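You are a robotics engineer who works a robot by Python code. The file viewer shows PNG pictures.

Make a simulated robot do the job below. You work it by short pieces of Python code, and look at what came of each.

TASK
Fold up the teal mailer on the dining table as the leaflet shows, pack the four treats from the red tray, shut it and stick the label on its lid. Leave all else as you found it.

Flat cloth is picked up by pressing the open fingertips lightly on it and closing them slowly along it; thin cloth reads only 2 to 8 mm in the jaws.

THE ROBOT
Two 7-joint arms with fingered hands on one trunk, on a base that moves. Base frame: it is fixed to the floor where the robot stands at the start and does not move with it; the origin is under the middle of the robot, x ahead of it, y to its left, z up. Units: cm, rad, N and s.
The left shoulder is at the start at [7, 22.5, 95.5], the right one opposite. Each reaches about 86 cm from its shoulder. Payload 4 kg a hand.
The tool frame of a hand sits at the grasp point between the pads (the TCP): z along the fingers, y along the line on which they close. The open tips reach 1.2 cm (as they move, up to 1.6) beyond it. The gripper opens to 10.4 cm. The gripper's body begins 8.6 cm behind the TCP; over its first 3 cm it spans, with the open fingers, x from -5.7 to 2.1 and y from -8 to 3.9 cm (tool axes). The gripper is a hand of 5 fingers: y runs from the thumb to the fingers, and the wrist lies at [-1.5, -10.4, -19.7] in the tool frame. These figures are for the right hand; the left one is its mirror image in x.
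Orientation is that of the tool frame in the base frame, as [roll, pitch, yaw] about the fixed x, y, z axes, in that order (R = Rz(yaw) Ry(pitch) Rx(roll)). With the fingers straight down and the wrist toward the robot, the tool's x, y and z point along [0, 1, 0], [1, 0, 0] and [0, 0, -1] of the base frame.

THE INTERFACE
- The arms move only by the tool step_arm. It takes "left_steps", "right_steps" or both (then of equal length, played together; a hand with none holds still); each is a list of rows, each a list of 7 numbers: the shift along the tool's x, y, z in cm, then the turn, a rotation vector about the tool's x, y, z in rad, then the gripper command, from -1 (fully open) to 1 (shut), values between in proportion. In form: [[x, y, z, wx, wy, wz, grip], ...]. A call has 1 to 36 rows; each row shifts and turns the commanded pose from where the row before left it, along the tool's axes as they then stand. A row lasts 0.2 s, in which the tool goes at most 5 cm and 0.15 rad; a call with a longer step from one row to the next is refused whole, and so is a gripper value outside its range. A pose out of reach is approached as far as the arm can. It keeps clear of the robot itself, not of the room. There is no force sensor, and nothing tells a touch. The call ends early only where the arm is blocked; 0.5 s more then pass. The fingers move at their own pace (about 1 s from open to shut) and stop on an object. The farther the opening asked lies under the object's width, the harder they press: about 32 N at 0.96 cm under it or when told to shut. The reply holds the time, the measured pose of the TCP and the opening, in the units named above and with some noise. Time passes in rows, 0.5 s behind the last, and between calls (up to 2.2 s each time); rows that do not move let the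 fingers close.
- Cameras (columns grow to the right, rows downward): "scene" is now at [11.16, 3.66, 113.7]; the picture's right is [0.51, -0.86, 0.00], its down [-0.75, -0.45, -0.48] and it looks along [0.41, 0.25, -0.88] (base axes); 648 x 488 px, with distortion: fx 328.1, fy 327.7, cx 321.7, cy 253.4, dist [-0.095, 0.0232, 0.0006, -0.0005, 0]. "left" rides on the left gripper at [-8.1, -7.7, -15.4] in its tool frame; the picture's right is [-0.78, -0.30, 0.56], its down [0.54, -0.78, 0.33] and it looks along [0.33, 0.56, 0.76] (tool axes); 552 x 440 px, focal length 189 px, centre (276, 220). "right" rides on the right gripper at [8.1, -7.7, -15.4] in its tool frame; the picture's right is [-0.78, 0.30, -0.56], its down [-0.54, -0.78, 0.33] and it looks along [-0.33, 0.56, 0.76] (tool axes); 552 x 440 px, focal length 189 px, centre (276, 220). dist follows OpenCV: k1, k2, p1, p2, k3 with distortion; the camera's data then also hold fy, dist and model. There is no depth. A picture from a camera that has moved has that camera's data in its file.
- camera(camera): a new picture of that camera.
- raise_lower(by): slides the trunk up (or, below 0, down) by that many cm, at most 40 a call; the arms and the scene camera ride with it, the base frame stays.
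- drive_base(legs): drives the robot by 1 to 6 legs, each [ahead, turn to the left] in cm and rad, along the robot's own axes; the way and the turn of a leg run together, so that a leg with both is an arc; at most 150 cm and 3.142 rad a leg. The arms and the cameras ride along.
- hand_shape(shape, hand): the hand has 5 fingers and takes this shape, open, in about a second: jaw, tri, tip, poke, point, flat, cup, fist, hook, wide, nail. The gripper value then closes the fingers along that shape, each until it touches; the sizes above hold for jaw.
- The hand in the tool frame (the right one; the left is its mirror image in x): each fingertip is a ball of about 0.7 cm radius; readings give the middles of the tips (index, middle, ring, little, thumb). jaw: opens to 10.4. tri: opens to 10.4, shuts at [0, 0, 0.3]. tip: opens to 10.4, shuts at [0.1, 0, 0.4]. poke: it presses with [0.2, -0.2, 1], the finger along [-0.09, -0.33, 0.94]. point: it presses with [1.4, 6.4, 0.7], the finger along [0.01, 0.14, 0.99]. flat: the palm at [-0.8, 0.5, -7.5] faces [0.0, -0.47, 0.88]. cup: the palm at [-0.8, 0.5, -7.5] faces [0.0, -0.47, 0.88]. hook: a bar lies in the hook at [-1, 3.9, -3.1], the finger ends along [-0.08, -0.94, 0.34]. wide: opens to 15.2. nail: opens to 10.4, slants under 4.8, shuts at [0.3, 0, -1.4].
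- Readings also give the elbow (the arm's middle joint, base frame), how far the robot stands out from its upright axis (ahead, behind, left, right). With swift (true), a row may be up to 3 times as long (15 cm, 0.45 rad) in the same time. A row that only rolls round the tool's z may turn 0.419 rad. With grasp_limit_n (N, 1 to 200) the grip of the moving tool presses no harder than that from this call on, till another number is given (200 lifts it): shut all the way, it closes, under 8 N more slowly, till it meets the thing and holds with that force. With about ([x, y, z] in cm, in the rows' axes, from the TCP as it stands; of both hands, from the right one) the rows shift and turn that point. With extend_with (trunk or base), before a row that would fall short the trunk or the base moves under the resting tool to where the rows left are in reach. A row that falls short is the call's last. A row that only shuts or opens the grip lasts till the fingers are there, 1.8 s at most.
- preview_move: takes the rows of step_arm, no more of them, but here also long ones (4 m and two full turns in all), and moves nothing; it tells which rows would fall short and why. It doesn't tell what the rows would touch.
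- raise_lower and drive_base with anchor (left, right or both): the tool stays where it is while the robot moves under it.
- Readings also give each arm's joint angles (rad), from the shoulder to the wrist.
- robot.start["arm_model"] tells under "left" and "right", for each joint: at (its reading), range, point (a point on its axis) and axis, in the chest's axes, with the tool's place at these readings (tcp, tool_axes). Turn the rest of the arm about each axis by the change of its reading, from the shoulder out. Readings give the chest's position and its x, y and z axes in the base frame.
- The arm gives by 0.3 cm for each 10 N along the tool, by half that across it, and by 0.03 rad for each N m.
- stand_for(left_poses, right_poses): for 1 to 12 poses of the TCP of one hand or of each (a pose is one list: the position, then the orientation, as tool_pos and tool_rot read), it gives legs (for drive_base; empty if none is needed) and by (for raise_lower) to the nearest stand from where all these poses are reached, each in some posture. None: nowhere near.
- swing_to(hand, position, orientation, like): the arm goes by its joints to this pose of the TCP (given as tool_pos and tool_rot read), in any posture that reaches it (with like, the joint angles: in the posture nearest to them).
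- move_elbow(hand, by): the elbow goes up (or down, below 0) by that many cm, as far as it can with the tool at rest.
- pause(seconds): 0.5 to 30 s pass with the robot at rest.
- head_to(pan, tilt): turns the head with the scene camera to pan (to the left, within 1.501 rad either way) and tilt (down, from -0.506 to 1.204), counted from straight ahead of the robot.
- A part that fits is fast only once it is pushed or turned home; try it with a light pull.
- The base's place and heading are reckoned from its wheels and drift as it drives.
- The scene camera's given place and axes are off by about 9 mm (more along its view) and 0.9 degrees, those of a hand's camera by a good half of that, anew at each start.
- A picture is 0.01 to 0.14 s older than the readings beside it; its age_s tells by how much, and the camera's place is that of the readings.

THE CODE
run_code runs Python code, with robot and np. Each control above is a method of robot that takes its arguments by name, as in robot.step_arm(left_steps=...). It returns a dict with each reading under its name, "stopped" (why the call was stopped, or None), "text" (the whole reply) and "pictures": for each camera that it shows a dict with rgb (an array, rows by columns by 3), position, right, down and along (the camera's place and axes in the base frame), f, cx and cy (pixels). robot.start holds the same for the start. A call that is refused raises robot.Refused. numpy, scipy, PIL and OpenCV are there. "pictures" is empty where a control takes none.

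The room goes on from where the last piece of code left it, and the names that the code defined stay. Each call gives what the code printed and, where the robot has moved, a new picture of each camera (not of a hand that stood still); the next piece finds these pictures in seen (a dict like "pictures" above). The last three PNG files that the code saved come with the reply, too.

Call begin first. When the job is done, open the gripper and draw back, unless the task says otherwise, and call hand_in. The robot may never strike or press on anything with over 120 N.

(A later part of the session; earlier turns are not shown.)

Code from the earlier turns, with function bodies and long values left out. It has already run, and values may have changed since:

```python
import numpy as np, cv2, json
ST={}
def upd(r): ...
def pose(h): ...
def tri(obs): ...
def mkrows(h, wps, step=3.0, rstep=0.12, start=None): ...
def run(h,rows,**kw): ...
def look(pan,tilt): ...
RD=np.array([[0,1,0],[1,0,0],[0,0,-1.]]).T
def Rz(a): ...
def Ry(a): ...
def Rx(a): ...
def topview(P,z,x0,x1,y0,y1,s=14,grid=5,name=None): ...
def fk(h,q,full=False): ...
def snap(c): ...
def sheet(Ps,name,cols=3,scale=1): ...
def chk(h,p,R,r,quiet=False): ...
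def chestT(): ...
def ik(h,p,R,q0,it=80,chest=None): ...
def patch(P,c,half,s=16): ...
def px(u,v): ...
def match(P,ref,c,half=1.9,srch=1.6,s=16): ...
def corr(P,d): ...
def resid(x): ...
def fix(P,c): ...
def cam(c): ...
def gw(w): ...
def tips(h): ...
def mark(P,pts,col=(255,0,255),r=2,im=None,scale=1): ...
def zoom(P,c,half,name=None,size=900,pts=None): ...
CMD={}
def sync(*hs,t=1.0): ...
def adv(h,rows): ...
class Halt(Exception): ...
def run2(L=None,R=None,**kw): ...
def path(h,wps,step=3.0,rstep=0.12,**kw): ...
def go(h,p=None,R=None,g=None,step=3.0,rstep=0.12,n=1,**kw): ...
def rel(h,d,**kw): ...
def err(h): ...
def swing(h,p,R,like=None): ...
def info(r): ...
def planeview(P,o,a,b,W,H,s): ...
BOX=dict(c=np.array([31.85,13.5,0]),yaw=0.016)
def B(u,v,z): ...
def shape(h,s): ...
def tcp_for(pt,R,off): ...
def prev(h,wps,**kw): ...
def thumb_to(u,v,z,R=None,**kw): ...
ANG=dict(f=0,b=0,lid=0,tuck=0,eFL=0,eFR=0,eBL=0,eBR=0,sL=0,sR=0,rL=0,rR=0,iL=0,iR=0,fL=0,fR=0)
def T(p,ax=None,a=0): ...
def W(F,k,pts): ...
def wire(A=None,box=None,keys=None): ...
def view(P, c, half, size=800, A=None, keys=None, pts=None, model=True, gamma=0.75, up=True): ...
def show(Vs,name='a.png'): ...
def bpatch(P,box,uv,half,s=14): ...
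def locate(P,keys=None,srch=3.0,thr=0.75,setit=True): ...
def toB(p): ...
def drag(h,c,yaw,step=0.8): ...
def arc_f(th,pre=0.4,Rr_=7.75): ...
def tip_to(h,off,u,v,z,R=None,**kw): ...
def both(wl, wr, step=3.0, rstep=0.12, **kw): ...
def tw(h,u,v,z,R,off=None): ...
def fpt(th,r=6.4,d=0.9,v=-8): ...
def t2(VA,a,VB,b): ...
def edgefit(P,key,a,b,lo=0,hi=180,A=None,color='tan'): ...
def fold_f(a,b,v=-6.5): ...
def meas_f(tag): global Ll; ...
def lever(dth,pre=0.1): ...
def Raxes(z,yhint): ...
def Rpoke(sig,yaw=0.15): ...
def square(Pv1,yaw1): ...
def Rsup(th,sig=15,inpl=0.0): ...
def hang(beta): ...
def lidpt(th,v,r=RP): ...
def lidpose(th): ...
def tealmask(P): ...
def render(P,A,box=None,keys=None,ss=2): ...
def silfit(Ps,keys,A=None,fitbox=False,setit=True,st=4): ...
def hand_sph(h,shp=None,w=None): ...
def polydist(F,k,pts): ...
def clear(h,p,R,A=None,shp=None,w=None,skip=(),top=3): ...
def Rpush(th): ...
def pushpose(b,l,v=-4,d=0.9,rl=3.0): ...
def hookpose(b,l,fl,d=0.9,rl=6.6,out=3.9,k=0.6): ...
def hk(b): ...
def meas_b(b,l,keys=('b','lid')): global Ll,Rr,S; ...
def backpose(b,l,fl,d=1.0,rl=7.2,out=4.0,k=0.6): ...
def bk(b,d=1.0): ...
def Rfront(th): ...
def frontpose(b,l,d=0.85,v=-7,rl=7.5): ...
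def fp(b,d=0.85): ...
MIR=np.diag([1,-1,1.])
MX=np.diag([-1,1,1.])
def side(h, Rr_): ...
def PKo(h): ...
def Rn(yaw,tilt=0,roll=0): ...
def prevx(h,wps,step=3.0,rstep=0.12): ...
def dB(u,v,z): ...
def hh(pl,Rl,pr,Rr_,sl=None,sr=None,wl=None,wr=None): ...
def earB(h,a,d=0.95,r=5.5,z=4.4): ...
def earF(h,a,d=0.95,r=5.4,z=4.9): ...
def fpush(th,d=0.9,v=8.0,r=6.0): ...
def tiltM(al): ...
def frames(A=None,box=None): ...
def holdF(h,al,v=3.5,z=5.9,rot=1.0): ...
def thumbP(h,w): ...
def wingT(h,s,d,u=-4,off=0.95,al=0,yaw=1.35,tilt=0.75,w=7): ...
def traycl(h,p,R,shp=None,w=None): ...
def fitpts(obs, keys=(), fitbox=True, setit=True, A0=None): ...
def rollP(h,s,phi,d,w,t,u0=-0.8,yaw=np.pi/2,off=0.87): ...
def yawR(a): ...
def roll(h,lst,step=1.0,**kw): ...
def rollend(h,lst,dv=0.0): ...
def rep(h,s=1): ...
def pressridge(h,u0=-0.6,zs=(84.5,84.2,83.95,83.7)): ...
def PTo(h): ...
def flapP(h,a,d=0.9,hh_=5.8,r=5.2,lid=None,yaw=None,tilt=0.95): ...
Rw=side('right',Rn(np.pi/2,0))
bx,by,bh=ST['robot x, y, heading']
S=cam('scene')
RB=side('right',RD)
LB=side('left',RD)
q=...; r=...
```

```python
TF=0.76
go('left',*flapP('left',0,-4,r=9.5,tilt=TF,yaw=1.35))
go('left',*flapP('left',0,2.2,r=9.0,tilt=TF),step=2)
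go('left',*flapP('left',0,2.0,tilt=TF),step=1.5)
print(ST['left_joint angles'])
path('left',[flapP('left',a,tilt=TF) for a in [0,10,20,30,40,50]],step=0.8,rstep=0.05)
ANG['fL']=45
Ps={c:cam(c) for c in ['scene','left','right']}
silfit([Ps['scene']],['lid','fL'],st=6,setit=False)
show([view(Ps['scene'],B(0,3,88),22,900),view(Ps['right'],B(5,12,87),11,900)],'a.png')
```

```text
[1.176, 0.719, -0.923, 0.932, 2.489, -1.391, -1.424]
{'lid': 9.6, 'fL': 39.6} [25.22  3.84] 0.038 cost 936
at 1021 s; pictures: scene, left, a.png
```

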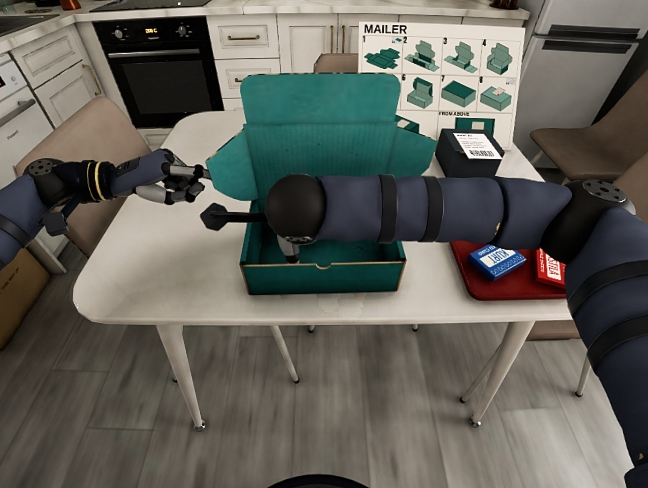

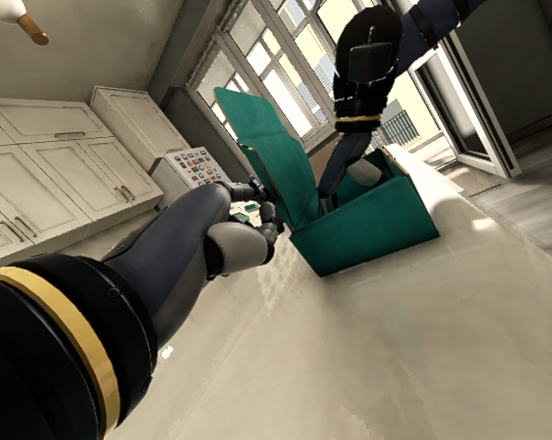

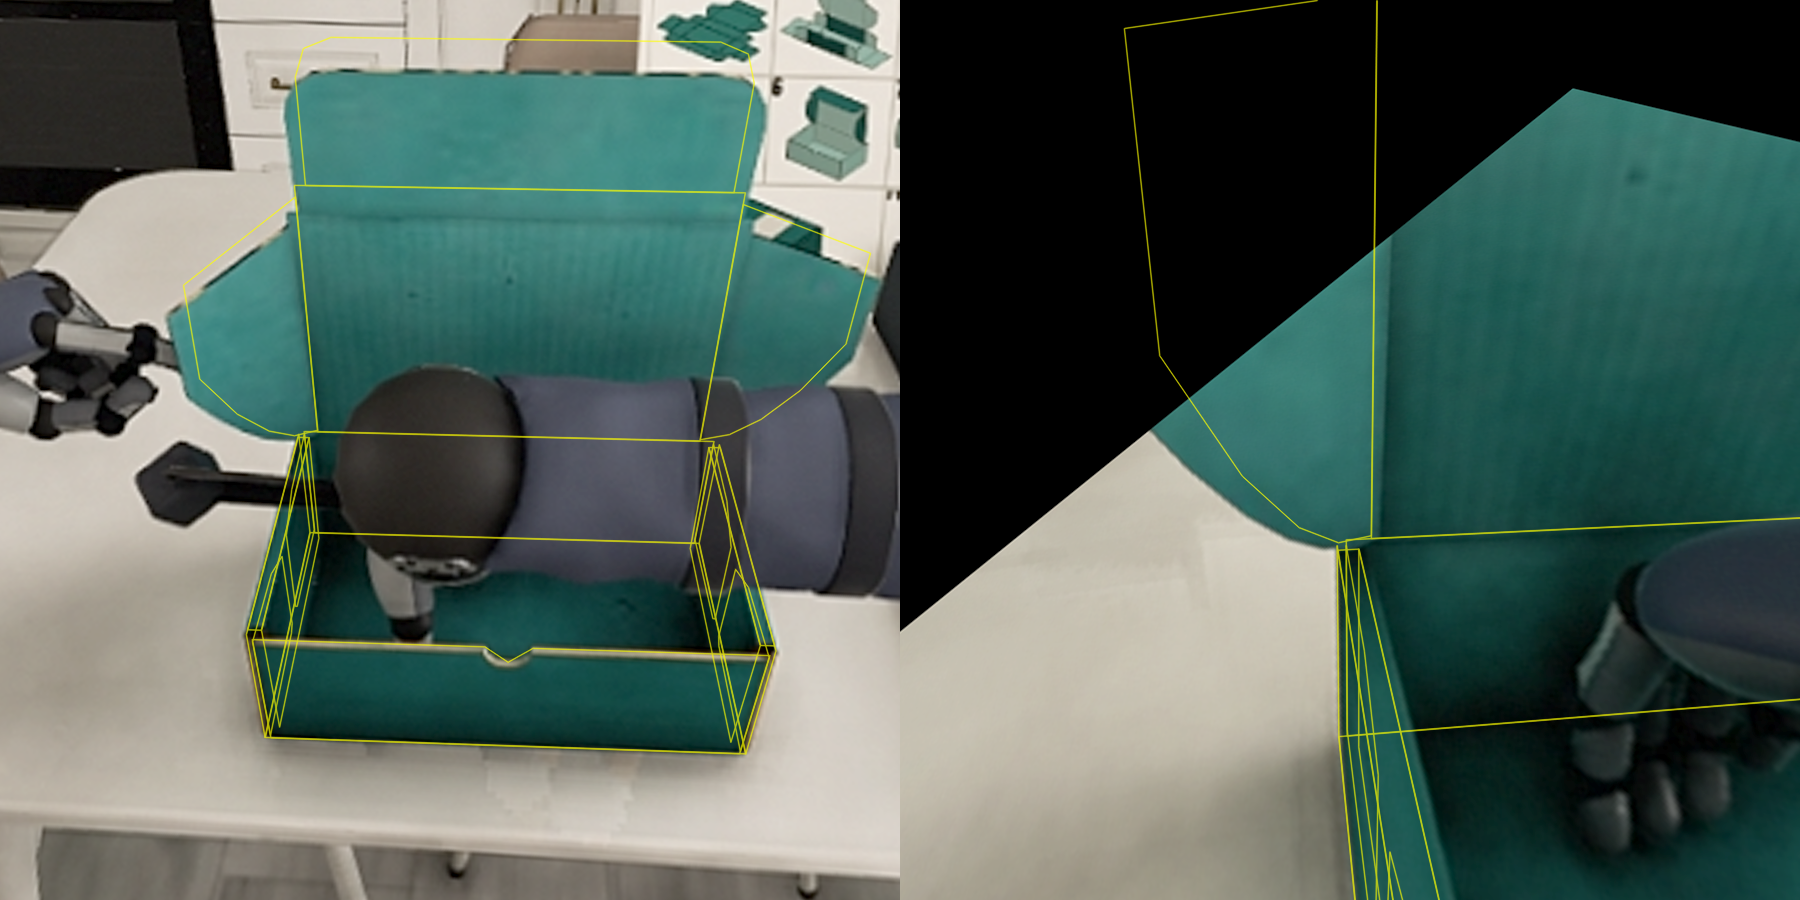

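```python
path('left',[flapP('left',a,tilt=TF) for a in [60,70,80,90]],step=0.8,rstep=0.05)
ANG['fL']=90
S1=cam('scene');a1=silfit([S1],['lid','fL'],st=5,setit=False);V1=view(S1,B(3,8,88),14,600,A=a1)
path('left',[flapP('left',a,tilt=TF) for a in [75,60,45]],step=1.2,rstep=0.05)
go('left',*flapP('left',40,4,tilt=TF),step=2)
ANG['fL']=52
Ps={c:cam(c) for c in ['scene','left','right']}
silfit([Ps['scene']],['lid','fL'],st=5)
show([V1,view(Ps['scene'],B(3,8,88),14,600),view(Ps['left'],B(5,12,87),13,600)],'a.png')
```

```text
{'lid': 7.2, 'fL': 91.2} [25.22  3.84] 0.038 cost 867
{'lid': 5.1, 'fL': 55.4} [25.22  3.84] 0.038 cost 863
at 1026 s; pictures: scene, left, a.png
```

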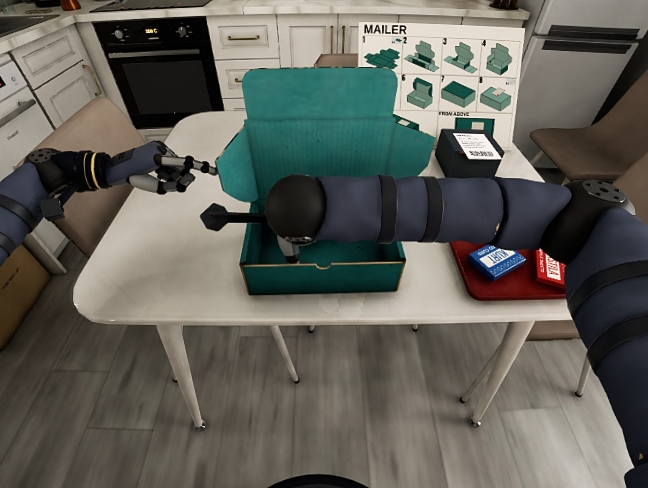

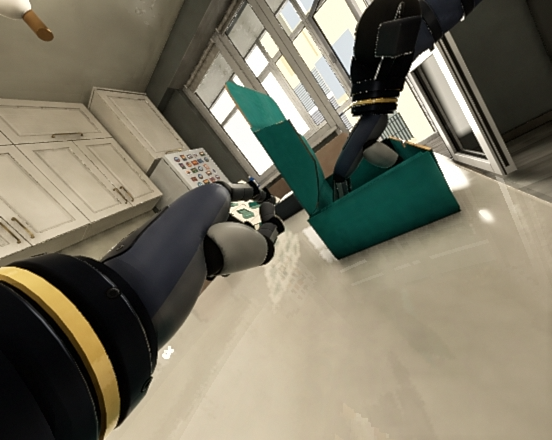

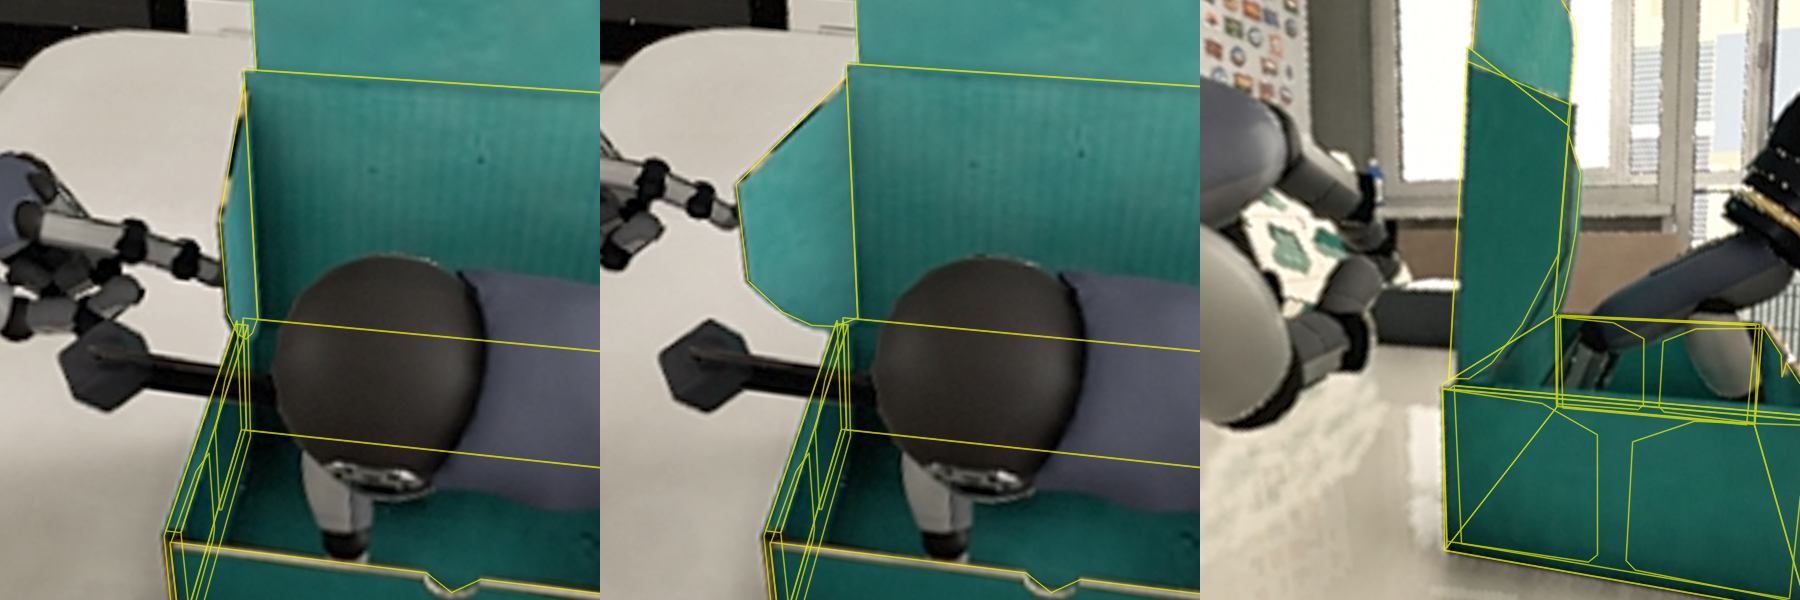

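```python
go('left',*flapP('left',60,6,r=9,tilt=0.6,yaw=1.1),step=2.5)
go('right',B(-0.8,4.5,77),RB,step=0.7)
go('right',B(-1.2,4.5,88),RB,step=3)
go('right',B(-6,-8,91),RB)
go('right',B(-8,-24,92),side('right',Rn(1.0,-0.4)))
shape('right','point');shape('left','jaw')
go('left',B(-7,14,93),side('left',Rn(0.6,-0.2)),gw(7))
go('left',B(-4,2,91),LB)
go('left',B(-0.8,-4.5,88),LB)
go('left',B(-0.8,-4.5,77.2),LB,step=2.5)
go('left',B(-0.8,-4.5,75.45),LB,step=0.6)
print(np.round(toB(pose('left')[0]),2))
go('right',*flapP('right',0,-4,r=9.5,tilt=TF,yaw=1.3))
go('right',*flapP('right',0,2.2,r=9.0,tilt=TF,yaw=1.45),step=2)
go('right',*flapP('right',0,2.0,tilt=TF),step=1.5)
print(ST['right_joint angles'])
path('right',[flapP('right',a,tilt=TF,lid=2) for a in [0,10,20,30,40,50]],step=0.8,rstep=0.05)
ANG['fR']=40
Ps={c:cam(c) for c in ['scene','left','right']}
a1=silfit([Ps['scene']],['lid','fR'],st=6,setit=False)
show([view(Ps['scene'],B(0,-3,88),22,900,A=a1),view(Ps['left'],B(5,-12,87),11,900,A=a1)],'a.png')
```

```text
[-0.6  -4.45 76.47]
[1.239, 0.6, -0.894, 0.702, 2.429, -1.567, -1.489]
{'lid': 10.0, 'fR': 41.8} [25.22  3.84] 0.038 cost 998
at 1051 s; pictures: scene, right, left, a.png
```

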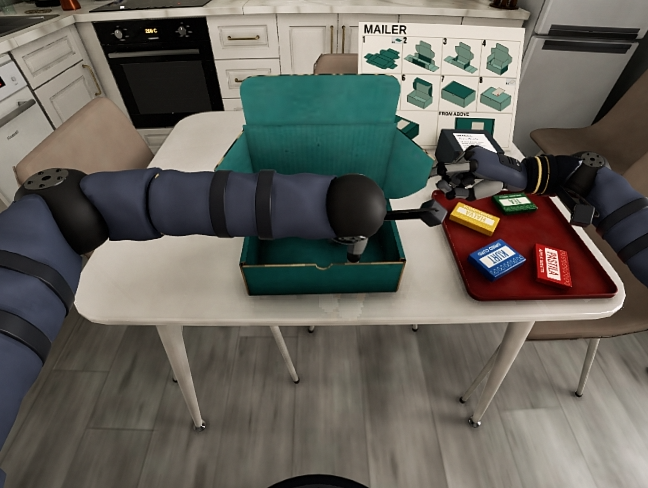

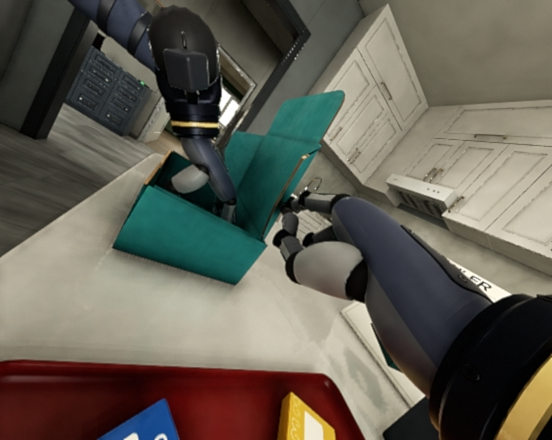

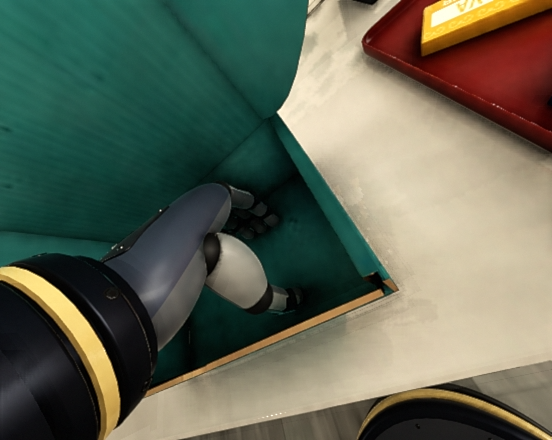

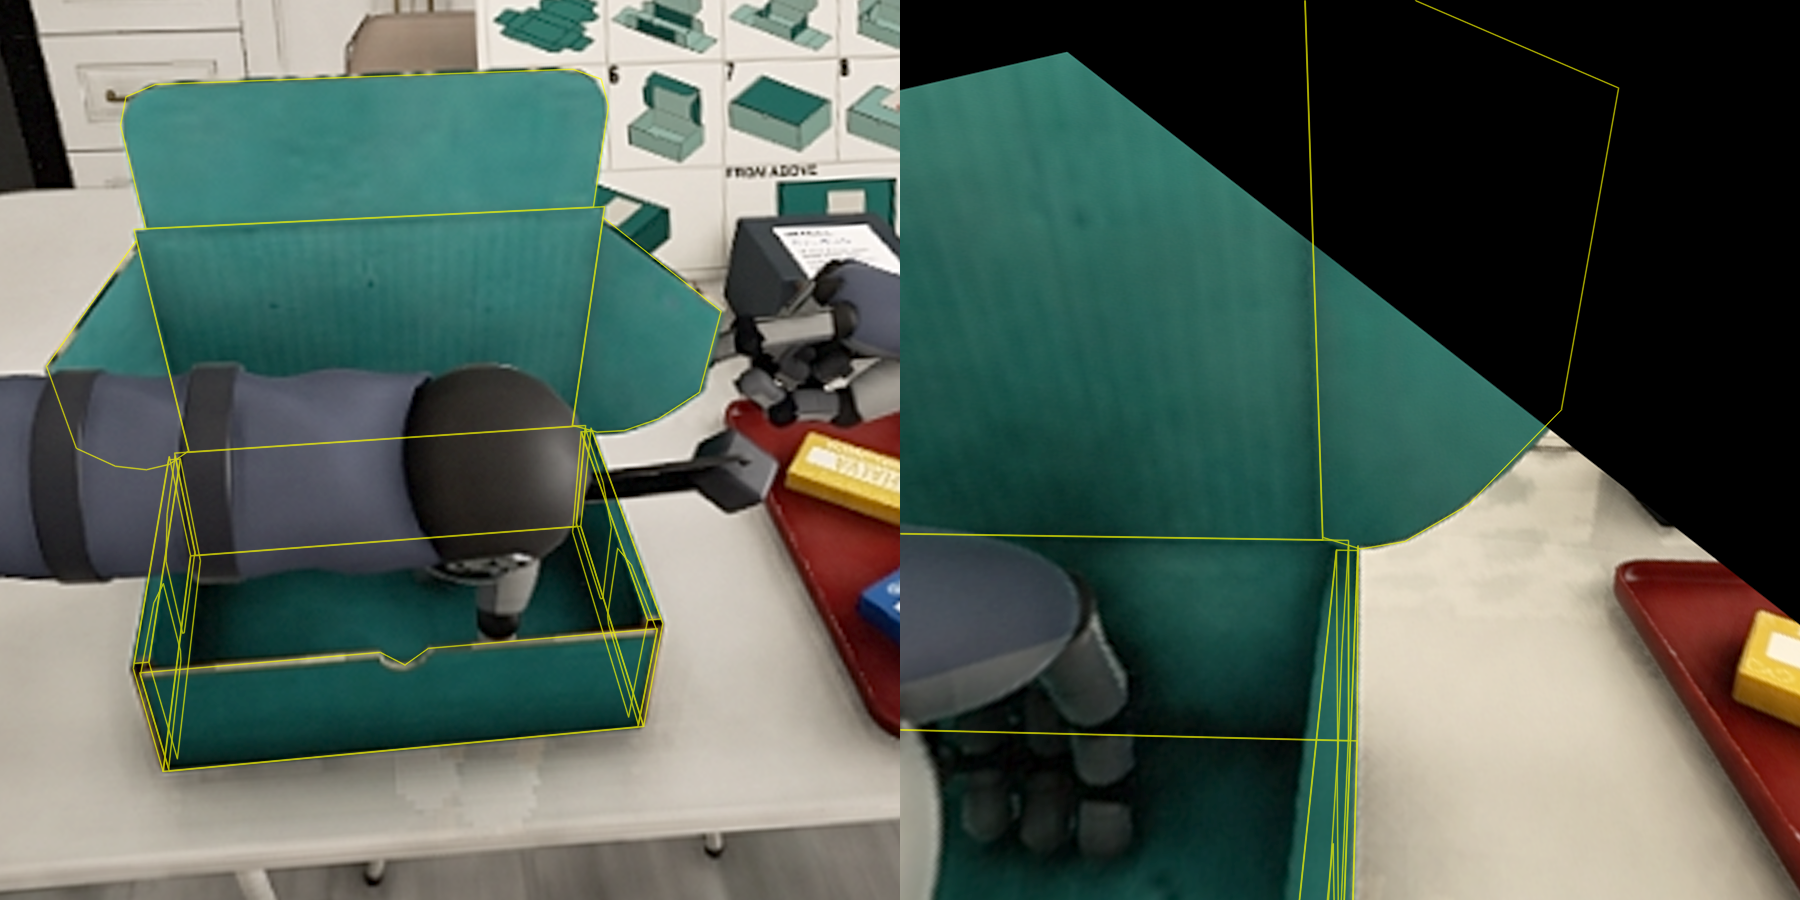

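```python
path('right',[flapP('right',a,tilt=TF,lid=2) for a in [60,70,80,90]],step=0.8,rstep=0.05)
ANG['fR']=90
S1=cam('scene');a1=silfit([S1],['lid','fR'],st=5,setit=False)
path('right',[flapP('right',a,tilt=TF) for a in [75,60,45]],step=1.2,rstep=0.05)
go('right',*flapP('right',40,4,tilt=TF),step=2)
go('right',*flapP('right',60,6,r=9,tilt=0.6,yaw=1.1),step=2.5)
go('left',B(-0.8,-4.5,77),LB,step=0.7)
go('left',B(-1.5,-4.5,88),LB,step=3)
go('left',B(-6,4,91),LB)
go('left',B(-6,12,90),side('left',Rn(1.3,-0.1)))
shape('left','tri');shape('right','tri')
ANG['fR']=55
Ps={c:cam(c) for c in ['scene','left','right']}
silfit([Ps['scene']],['lid','fR','fL','tuck'],st=4,fitbox=True)
def tuckP(a,pitch,r=5.9,v=-1.0,lid=None,dn=0.0):
    A={'tuck':a}
    if lid is not None: A['lid']=lid
    pt=W(frames(A),'tuck',[(r,v,dn)])[0];R=side('right',Rn(0,-np.radians(pitch)))
    return tcp_for(pt,R,[0,0,0.3]),R
Lw=(B(-4.3,11.82,81.0),side('left',Rn(np.pi/2,0)))
print(clear('left',*Lw,None,'tri',0.8,top=4,skip=(0,4,8,1,5,9)))
q=[1.5,1.0,-1.2,1.5,1.2,-1.2,0.7]
for dz in [0,8]:
  c0,C0=chestT();ch=(c0+np.array([0,0,dz]),C0)
  for a,pt in [(0,28),(30,42),(60,58),(90,66),(104,72)]:
    p,R=tuckP(a,pt);q,e=ik('right',p,R,q,chest=ch)
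    print(dz,a,np.round(toB(p),1),np.round(q,2),round(e,3),hh(*Lw,p,R,'tri','tri',0.8,0.3),clear('right',p,R,{'tuck':a},'tri',0.3,top=2,skip=(0,4,8)))
show([view(Ps['scene'],B(0,0,88),24,900)],'a.png')
```

```text
{'lid': 8.7, 'fR': 90.2} [25.22  3.84] 0.038 cost 1050
{'lid': 4.7, 'fR': 56.0, 'fL': 57.7, 'tuck': 1.3} [25.09  3.84] 0.038 cost 1451
[(0.5, 'fL', 24), (1.1, 'iL', 14), (1.1, 'rL', 14), (1.3, 'sL', 14)]
0 0 [  6.4  -1.  104.1] [ 1.82  0.37 -1.28  1.8   0.77 -1.62  1.26] 0.0 (13.6, 27, 29) [(0.3, 'tuck', 5), (6.5, 'lid', 9)]
0 30 [  3.5  -1.  103.1] [ 1.8   0.42 -1.38  2.07  0.5  -1.67  1.44] 0.0 (12.8, 29, 29) [(0.6, 'tuck', 5), (7.0, 'lid', 5)]
0 60 [  1.4  -1.  100.8] [ 1.74  0.43 -1.58  2.24  0.08 -1.77  1.6 ] 0.0 (9.1, 29, 29) [(0.9, 'tuck', 5), (6.7, 'lid', 5)]
0 90 [ 0.8 -1.  97.7] [ 1.68  0.4  -1.75  2.27 -0.2  -1.84  1.68] 0.0 (8.1, 29, 29) [(0.7, 'tuck', 9), (6.1, 'lid', 5)]
0 104 [ 1.  -1.  96.3] [ 1.64  0.39 -1.85  2.23 -0.38 -1.87  1.73] 0.0 (8.4, 29, 29) [(0.7, 'tuck', 9), (5.8, 'lid', 5)]
8 0 [  6.4  -1.  104.1] [ 1.75  0.41 -1.44  1.91  0.67 -1.55  1.41] 0.0 (13.6, 27, 29) [(0.3, 'tuck', 5), (6.5, 'lid', 9)]
8 30 [  3.5  -1.  103.1] [ 1.72  0.44 -1.56  2.14  0.34 -1.66  1.6 ] 0.0 (12.8, 29, 29) [(0.6, 'tuck', 5), (7.0, 'lid', 5)]
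8 60 [  1.4  -1.  100.8] [ 1.65  0.4  -1.79  2.24 -0.11 -1.81  1.74] 0.0 (9.1, 29, 29) [(0.9, 'tuck', 5), (6.7, 'lid', 5)]
8 90 [ 0.8 -1.  97.7] [ 1.58  0.36 -1.95  2.21 -0.37 -1.89  1.82] 0.0 (8.1, 29, 29) [(0.7, 'tuck', 9), (6.1, 'lid', 5)]
8 104 [ 1.  -1.  96.3] [ 1.54  0.33 -2.04  2.15 -0.53 -1.93  1.86] 0.0 (8.4, 29, 29) [(0.7, 'tuck', 9), (5.8, 'lid', 5)]
at 1066 s; pictures: scene, right, left, a.png
```

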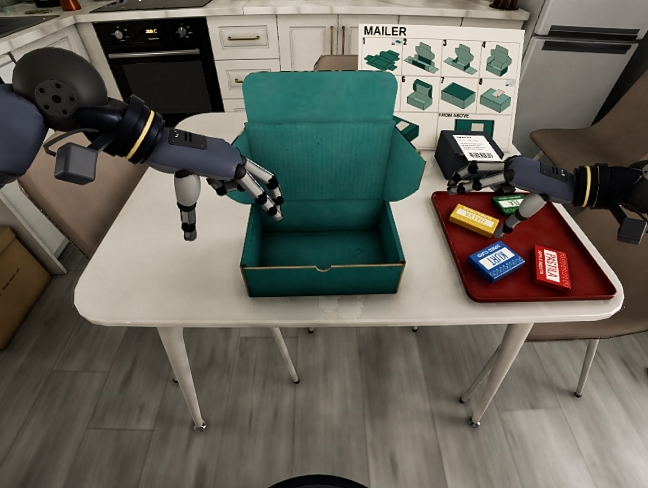

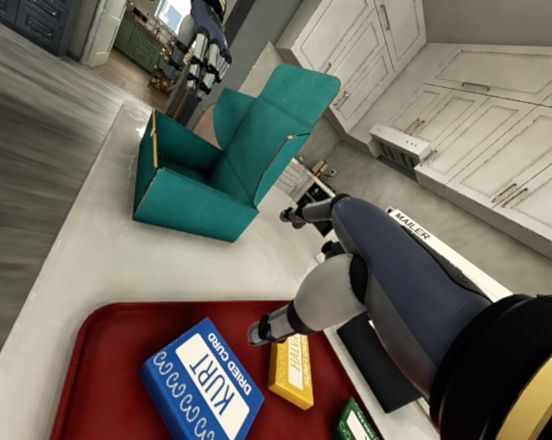

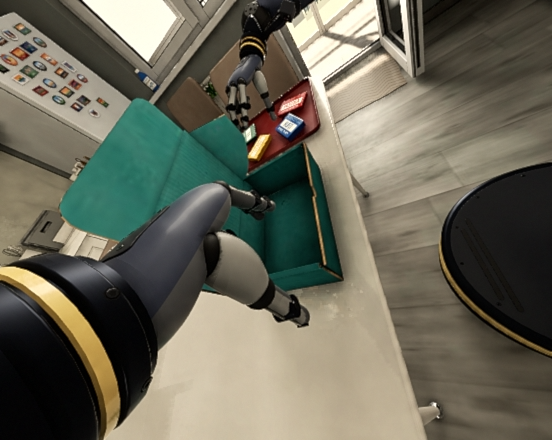

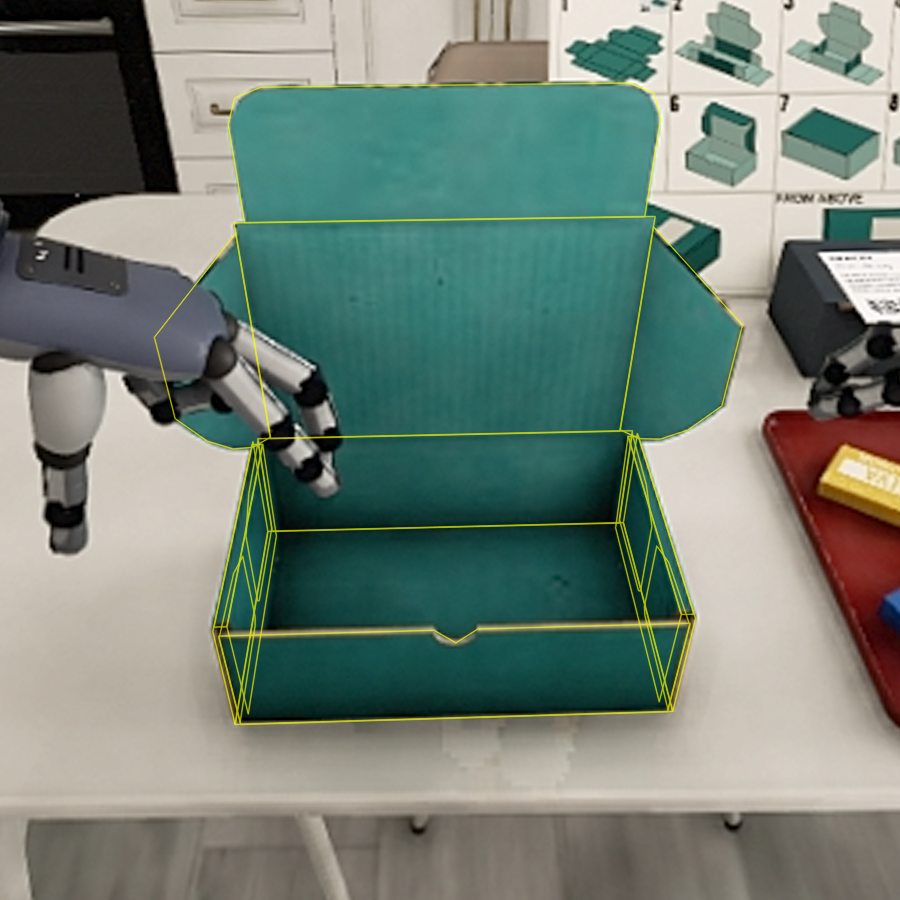

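```python
upd(robot.drive_base(legs=[[-7,0]]));sync('left','right')
look(0,0.72)
S=cam('scene');silfit([S],['lid','fR','fL','tuck'],st=2,fitbox=True)
Rl=side('left',Rn(np.pi/2,0))
go('left',B(-5.2,11.82,88),Rl,gw(3.2));go('left',None,None,gw(3.2))
go('left',B(-5.1,11.82,81.4),Rl,step=1.5)
go('left',None,None,1.0,grasp_limit_n=25)
go('left',B(-5.1,11.82,81.0),Rl,1.0)
print(ST['left_gripper_width'],np.round(err('left'),2))
p,R=tuckP(ANG['tuck'],25,v=-2.5)
go('right',B(-6,-18,103),side('right',Rn(0.6,-0.5)),gw(4.5))
go('right',B(-2,-6,111),R)
go('right',p+np.array([0,0,4.5]),R)
print(ST['right_joint angles'])
Ps={c:cam(c) for c in ['scene','left','right']}
show([view(Ps['scene'],B(0,0,92),24,900),view(Ps['right'],B(6,0,101),12,900)],'a.png')
```

```text
{'lid': 4.5, 'fR': 56.6, 'fL': 58.0, 'tuck': 1.6} [25.14  3.79] 0.032 cost 1153
0.64 [-0.03  0.03  0.27 -0.2  -0.18  0.08]
[1.89, 0.302, -1.26, 1.419, 0.871, -1.466, 1.011]
at 1085 s; pictures: scene, right, left, a.png
```

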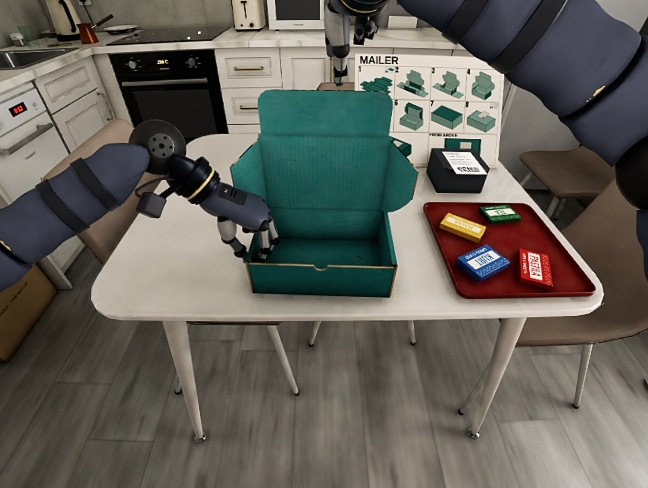

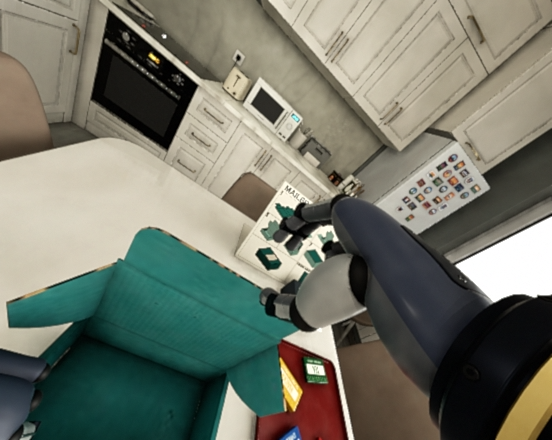

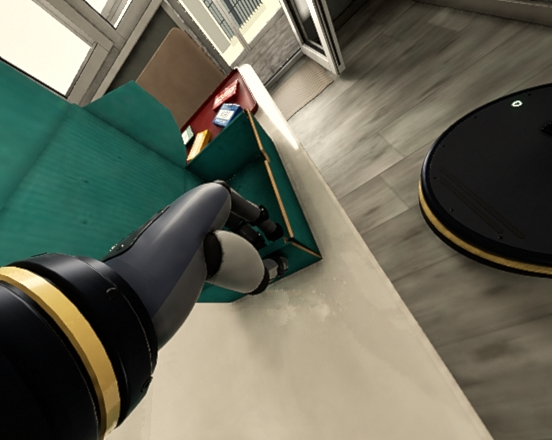

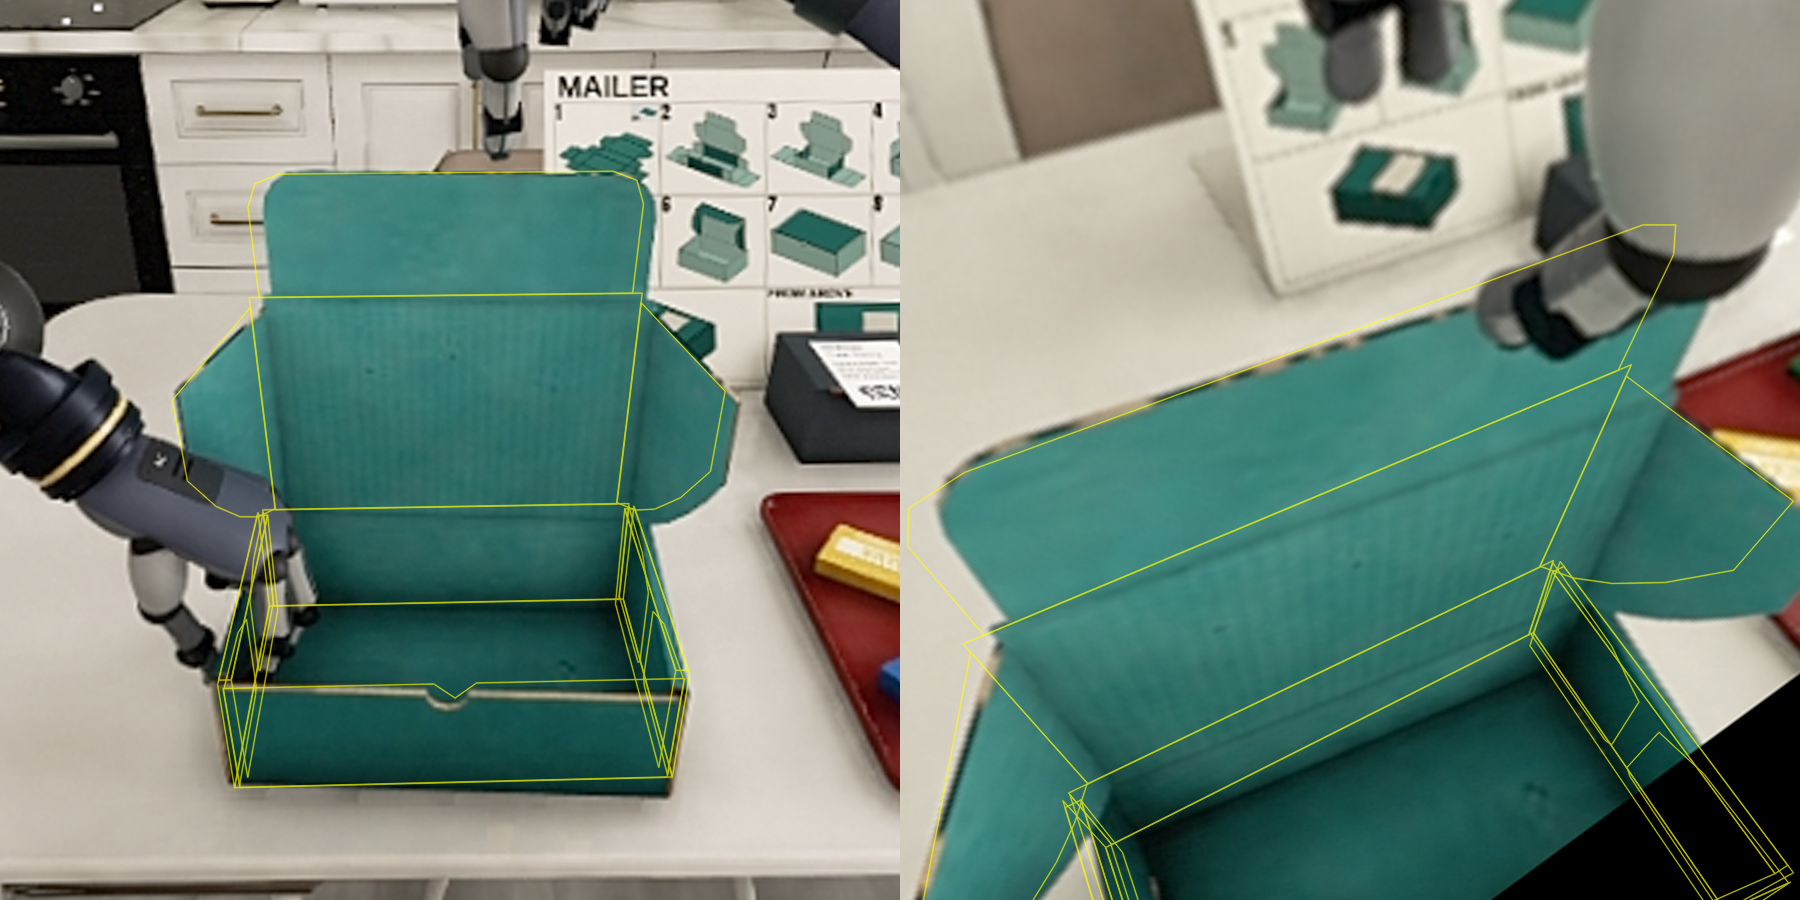

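```python
BOX.update(c=BOX['c']+np.array([-0.7,-0.3,0]),yaw=BOX['yaw']-0.065)
silfit([Ps['scene'],Ps['right']],['lid','tuck'],st=2,fitbox=True)
V0=view(Ps['right'],B(6,0,98),14,600)
p,R=tuckP(ANG['tuck'],22,v=-2.5,r=5.7)
go('right',p+np.array([0,0,4.0]),R);go('right',p,R,step=1.5)
go('right',None,None,1.0,grasp_limit_n=12)
print(ST['right_gripper_width'],np.round(err('right'),2))
path('right',[tuckP(a,pt,v=-2.5,r=5.7,lid=l) for a,pt,l in [(10,28,5),(20,35,5),(30,42,4),(40,48,3),(50,53,3)]],step=0.6,rstep=0.05)
ANG.update(tuck=50,lid=3)
Ps={c:cam(c) for c in ['scene','left','right']}
print(ST['right_gripper_width'],np.round(err('right'),2))
show([V0,view(Ps['scene'],B(0,0,92),20,600),view(Ps['right'],B(4,2,98),14,600)],'a.png')
```

```text
{'lid': 2.7, 'tuck': -0.1} [23.96  3.68] -0.047 cost 1425
0.05 [0.16 0.01 0.11 0.18 0.24 0.37]
0.3 [-0.54  0.19  1.19  0.25 -0.79  0.31]
at 1094 s; pictures: scene, right, a.png
```

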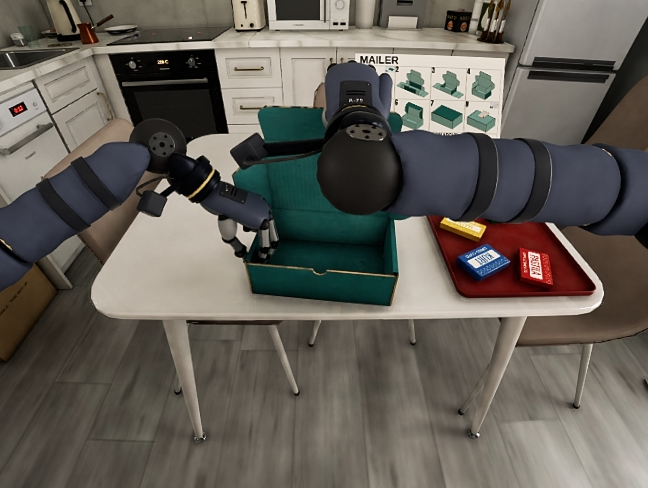

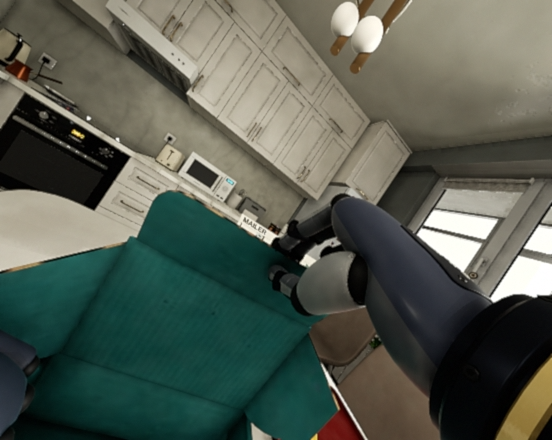

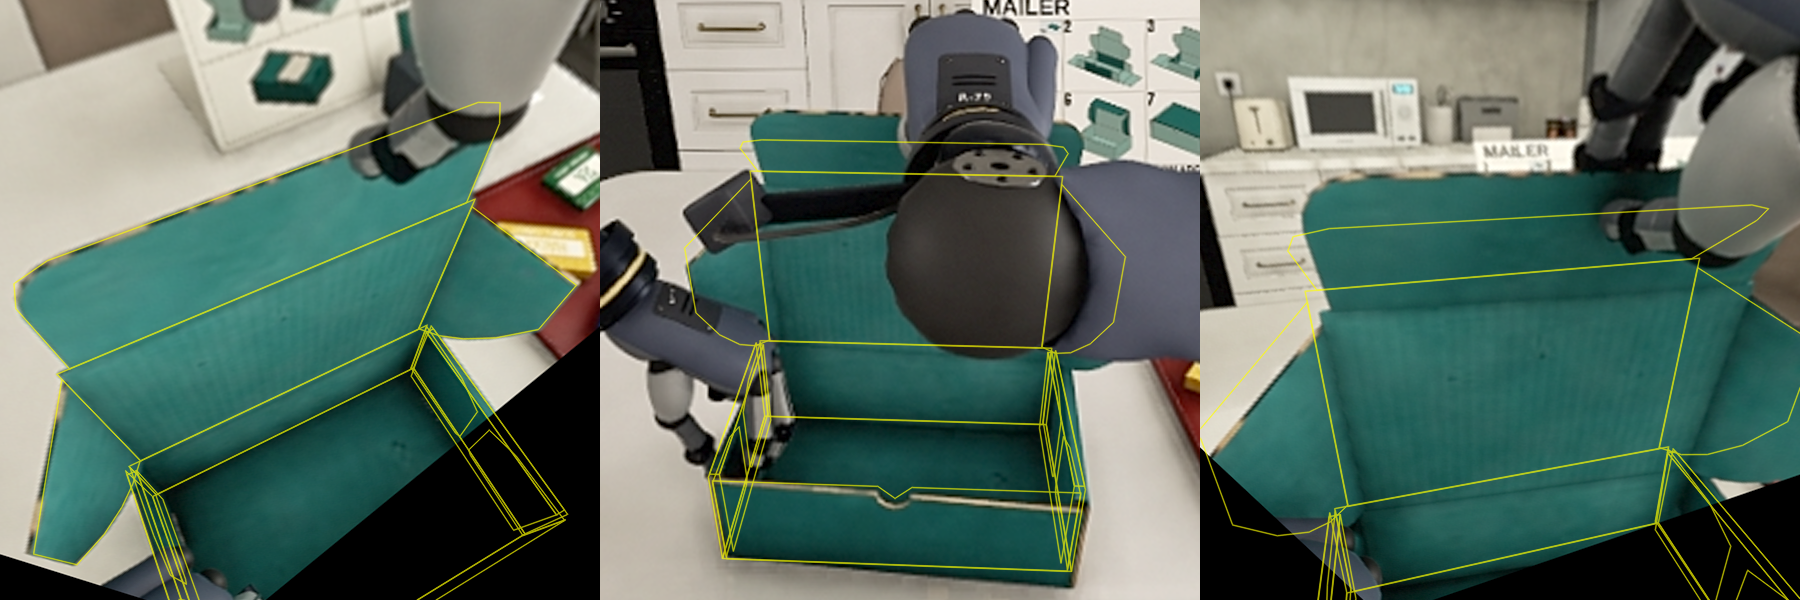

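```python
ANG.update(tuck=20,lid=8);BOX.update(c=BOX['c']+np.array([-0.7,-0.3,0]),yaw=BOX['yaw']-0.06)
silfit([Ps['scene'],Ps['right']],['lid','tuck'],st=3,fitbox=True)
show([view(Ps['scene'],B(0,0,92),20,600),view(Ps['right'],B(4,2,96),14,600),view(Ps['left'],B(2,-8,86),14,600)],'a.png')
F=frames();M=np.linalg.inv(F['tuck'])
print(np.round([(M@np.r_[t,1])[:3] for t in tips('right')],2))
go('right',CMD['right'][0]+np.array([0,0,0.6]),None,1.0)
print(np.round(err('right'),2),np.round(err('left'),2))
```

```text
{'lid': 9.4, 'tuck': 19.8} [22.7  3.3] -0.118 cost 861
[[ 5.43 -0.67 -0.9 ]
 [ 5.19 -2.61 -0.92]
 [11.09 -4.64  2.75]
 [11.55 -5.83  2.9 ]
 [ 4.98 -1.69  0.3 ]]
[-0.28  0.19  0.72  0.09 -0.5   0.31] [-0.04 -0.06  0.19 -0.2  -0.12 -0.04]
at 1095 s; pictures: scene, a.png
```

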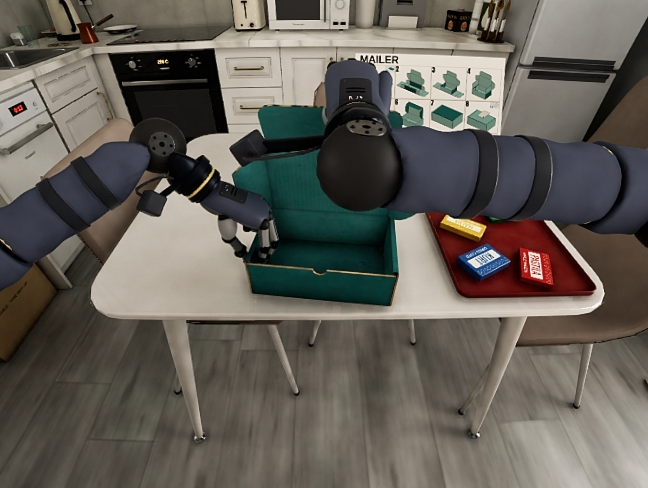

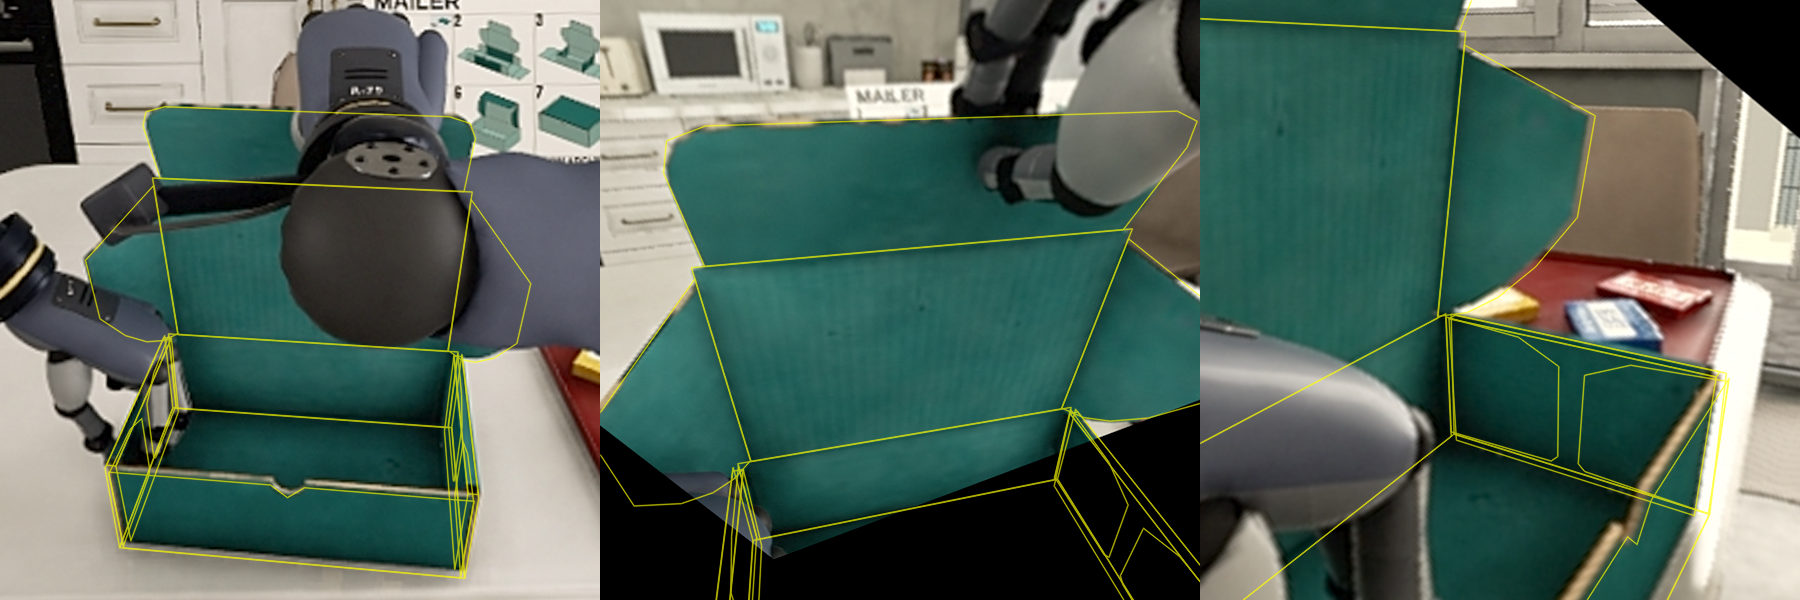

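```python
kwt=dict(v=-1.7,r=5.2)
for a,pt,l in [(38,53,6),(46,55,4),(54,57,3),(62,60,2)]:
    go('right',*tuckP(a,pt,lid=l,**kwt),1.0,step=0.5,rstep=0.04,grasp_limit_n=18)
    e=err('right');print(a,ST['right_gripper_width'],np.round(e,2))
    if np.linalg.norm(e[:3])>1.5: break
ANG.update(tuck=a-5,lid=2)
Ps={c:cam(c) for c in ['scene','left','right']}
silfit([Ps['scene'],Ps['right']],['lid','tuck'],st=3,fitbox=True)
show([view(Ps['scene'],B(0,0,92),20,900),view(Ps['right'],B(4,2,96),14,900)],'a.png')
```

```text
38 0.19 [-0.4   0.03  0.64  0.24 -0.41  0.43]
46 0.17 [-0.36  0.05  1.02  0.23 -0.53  0.49]
54 0.01 [-0.3   0.18  0.78  0.38 -0.2   0.49]
62 0.09 [-0.25  0.18  0.7   0.07 -0.38  0.31]
{'lid': 4.3, 'tuck': 55.9} [22.35  3.31] -0.107 cost 766
at 1098 s; pictures: scene, right, a.png
```

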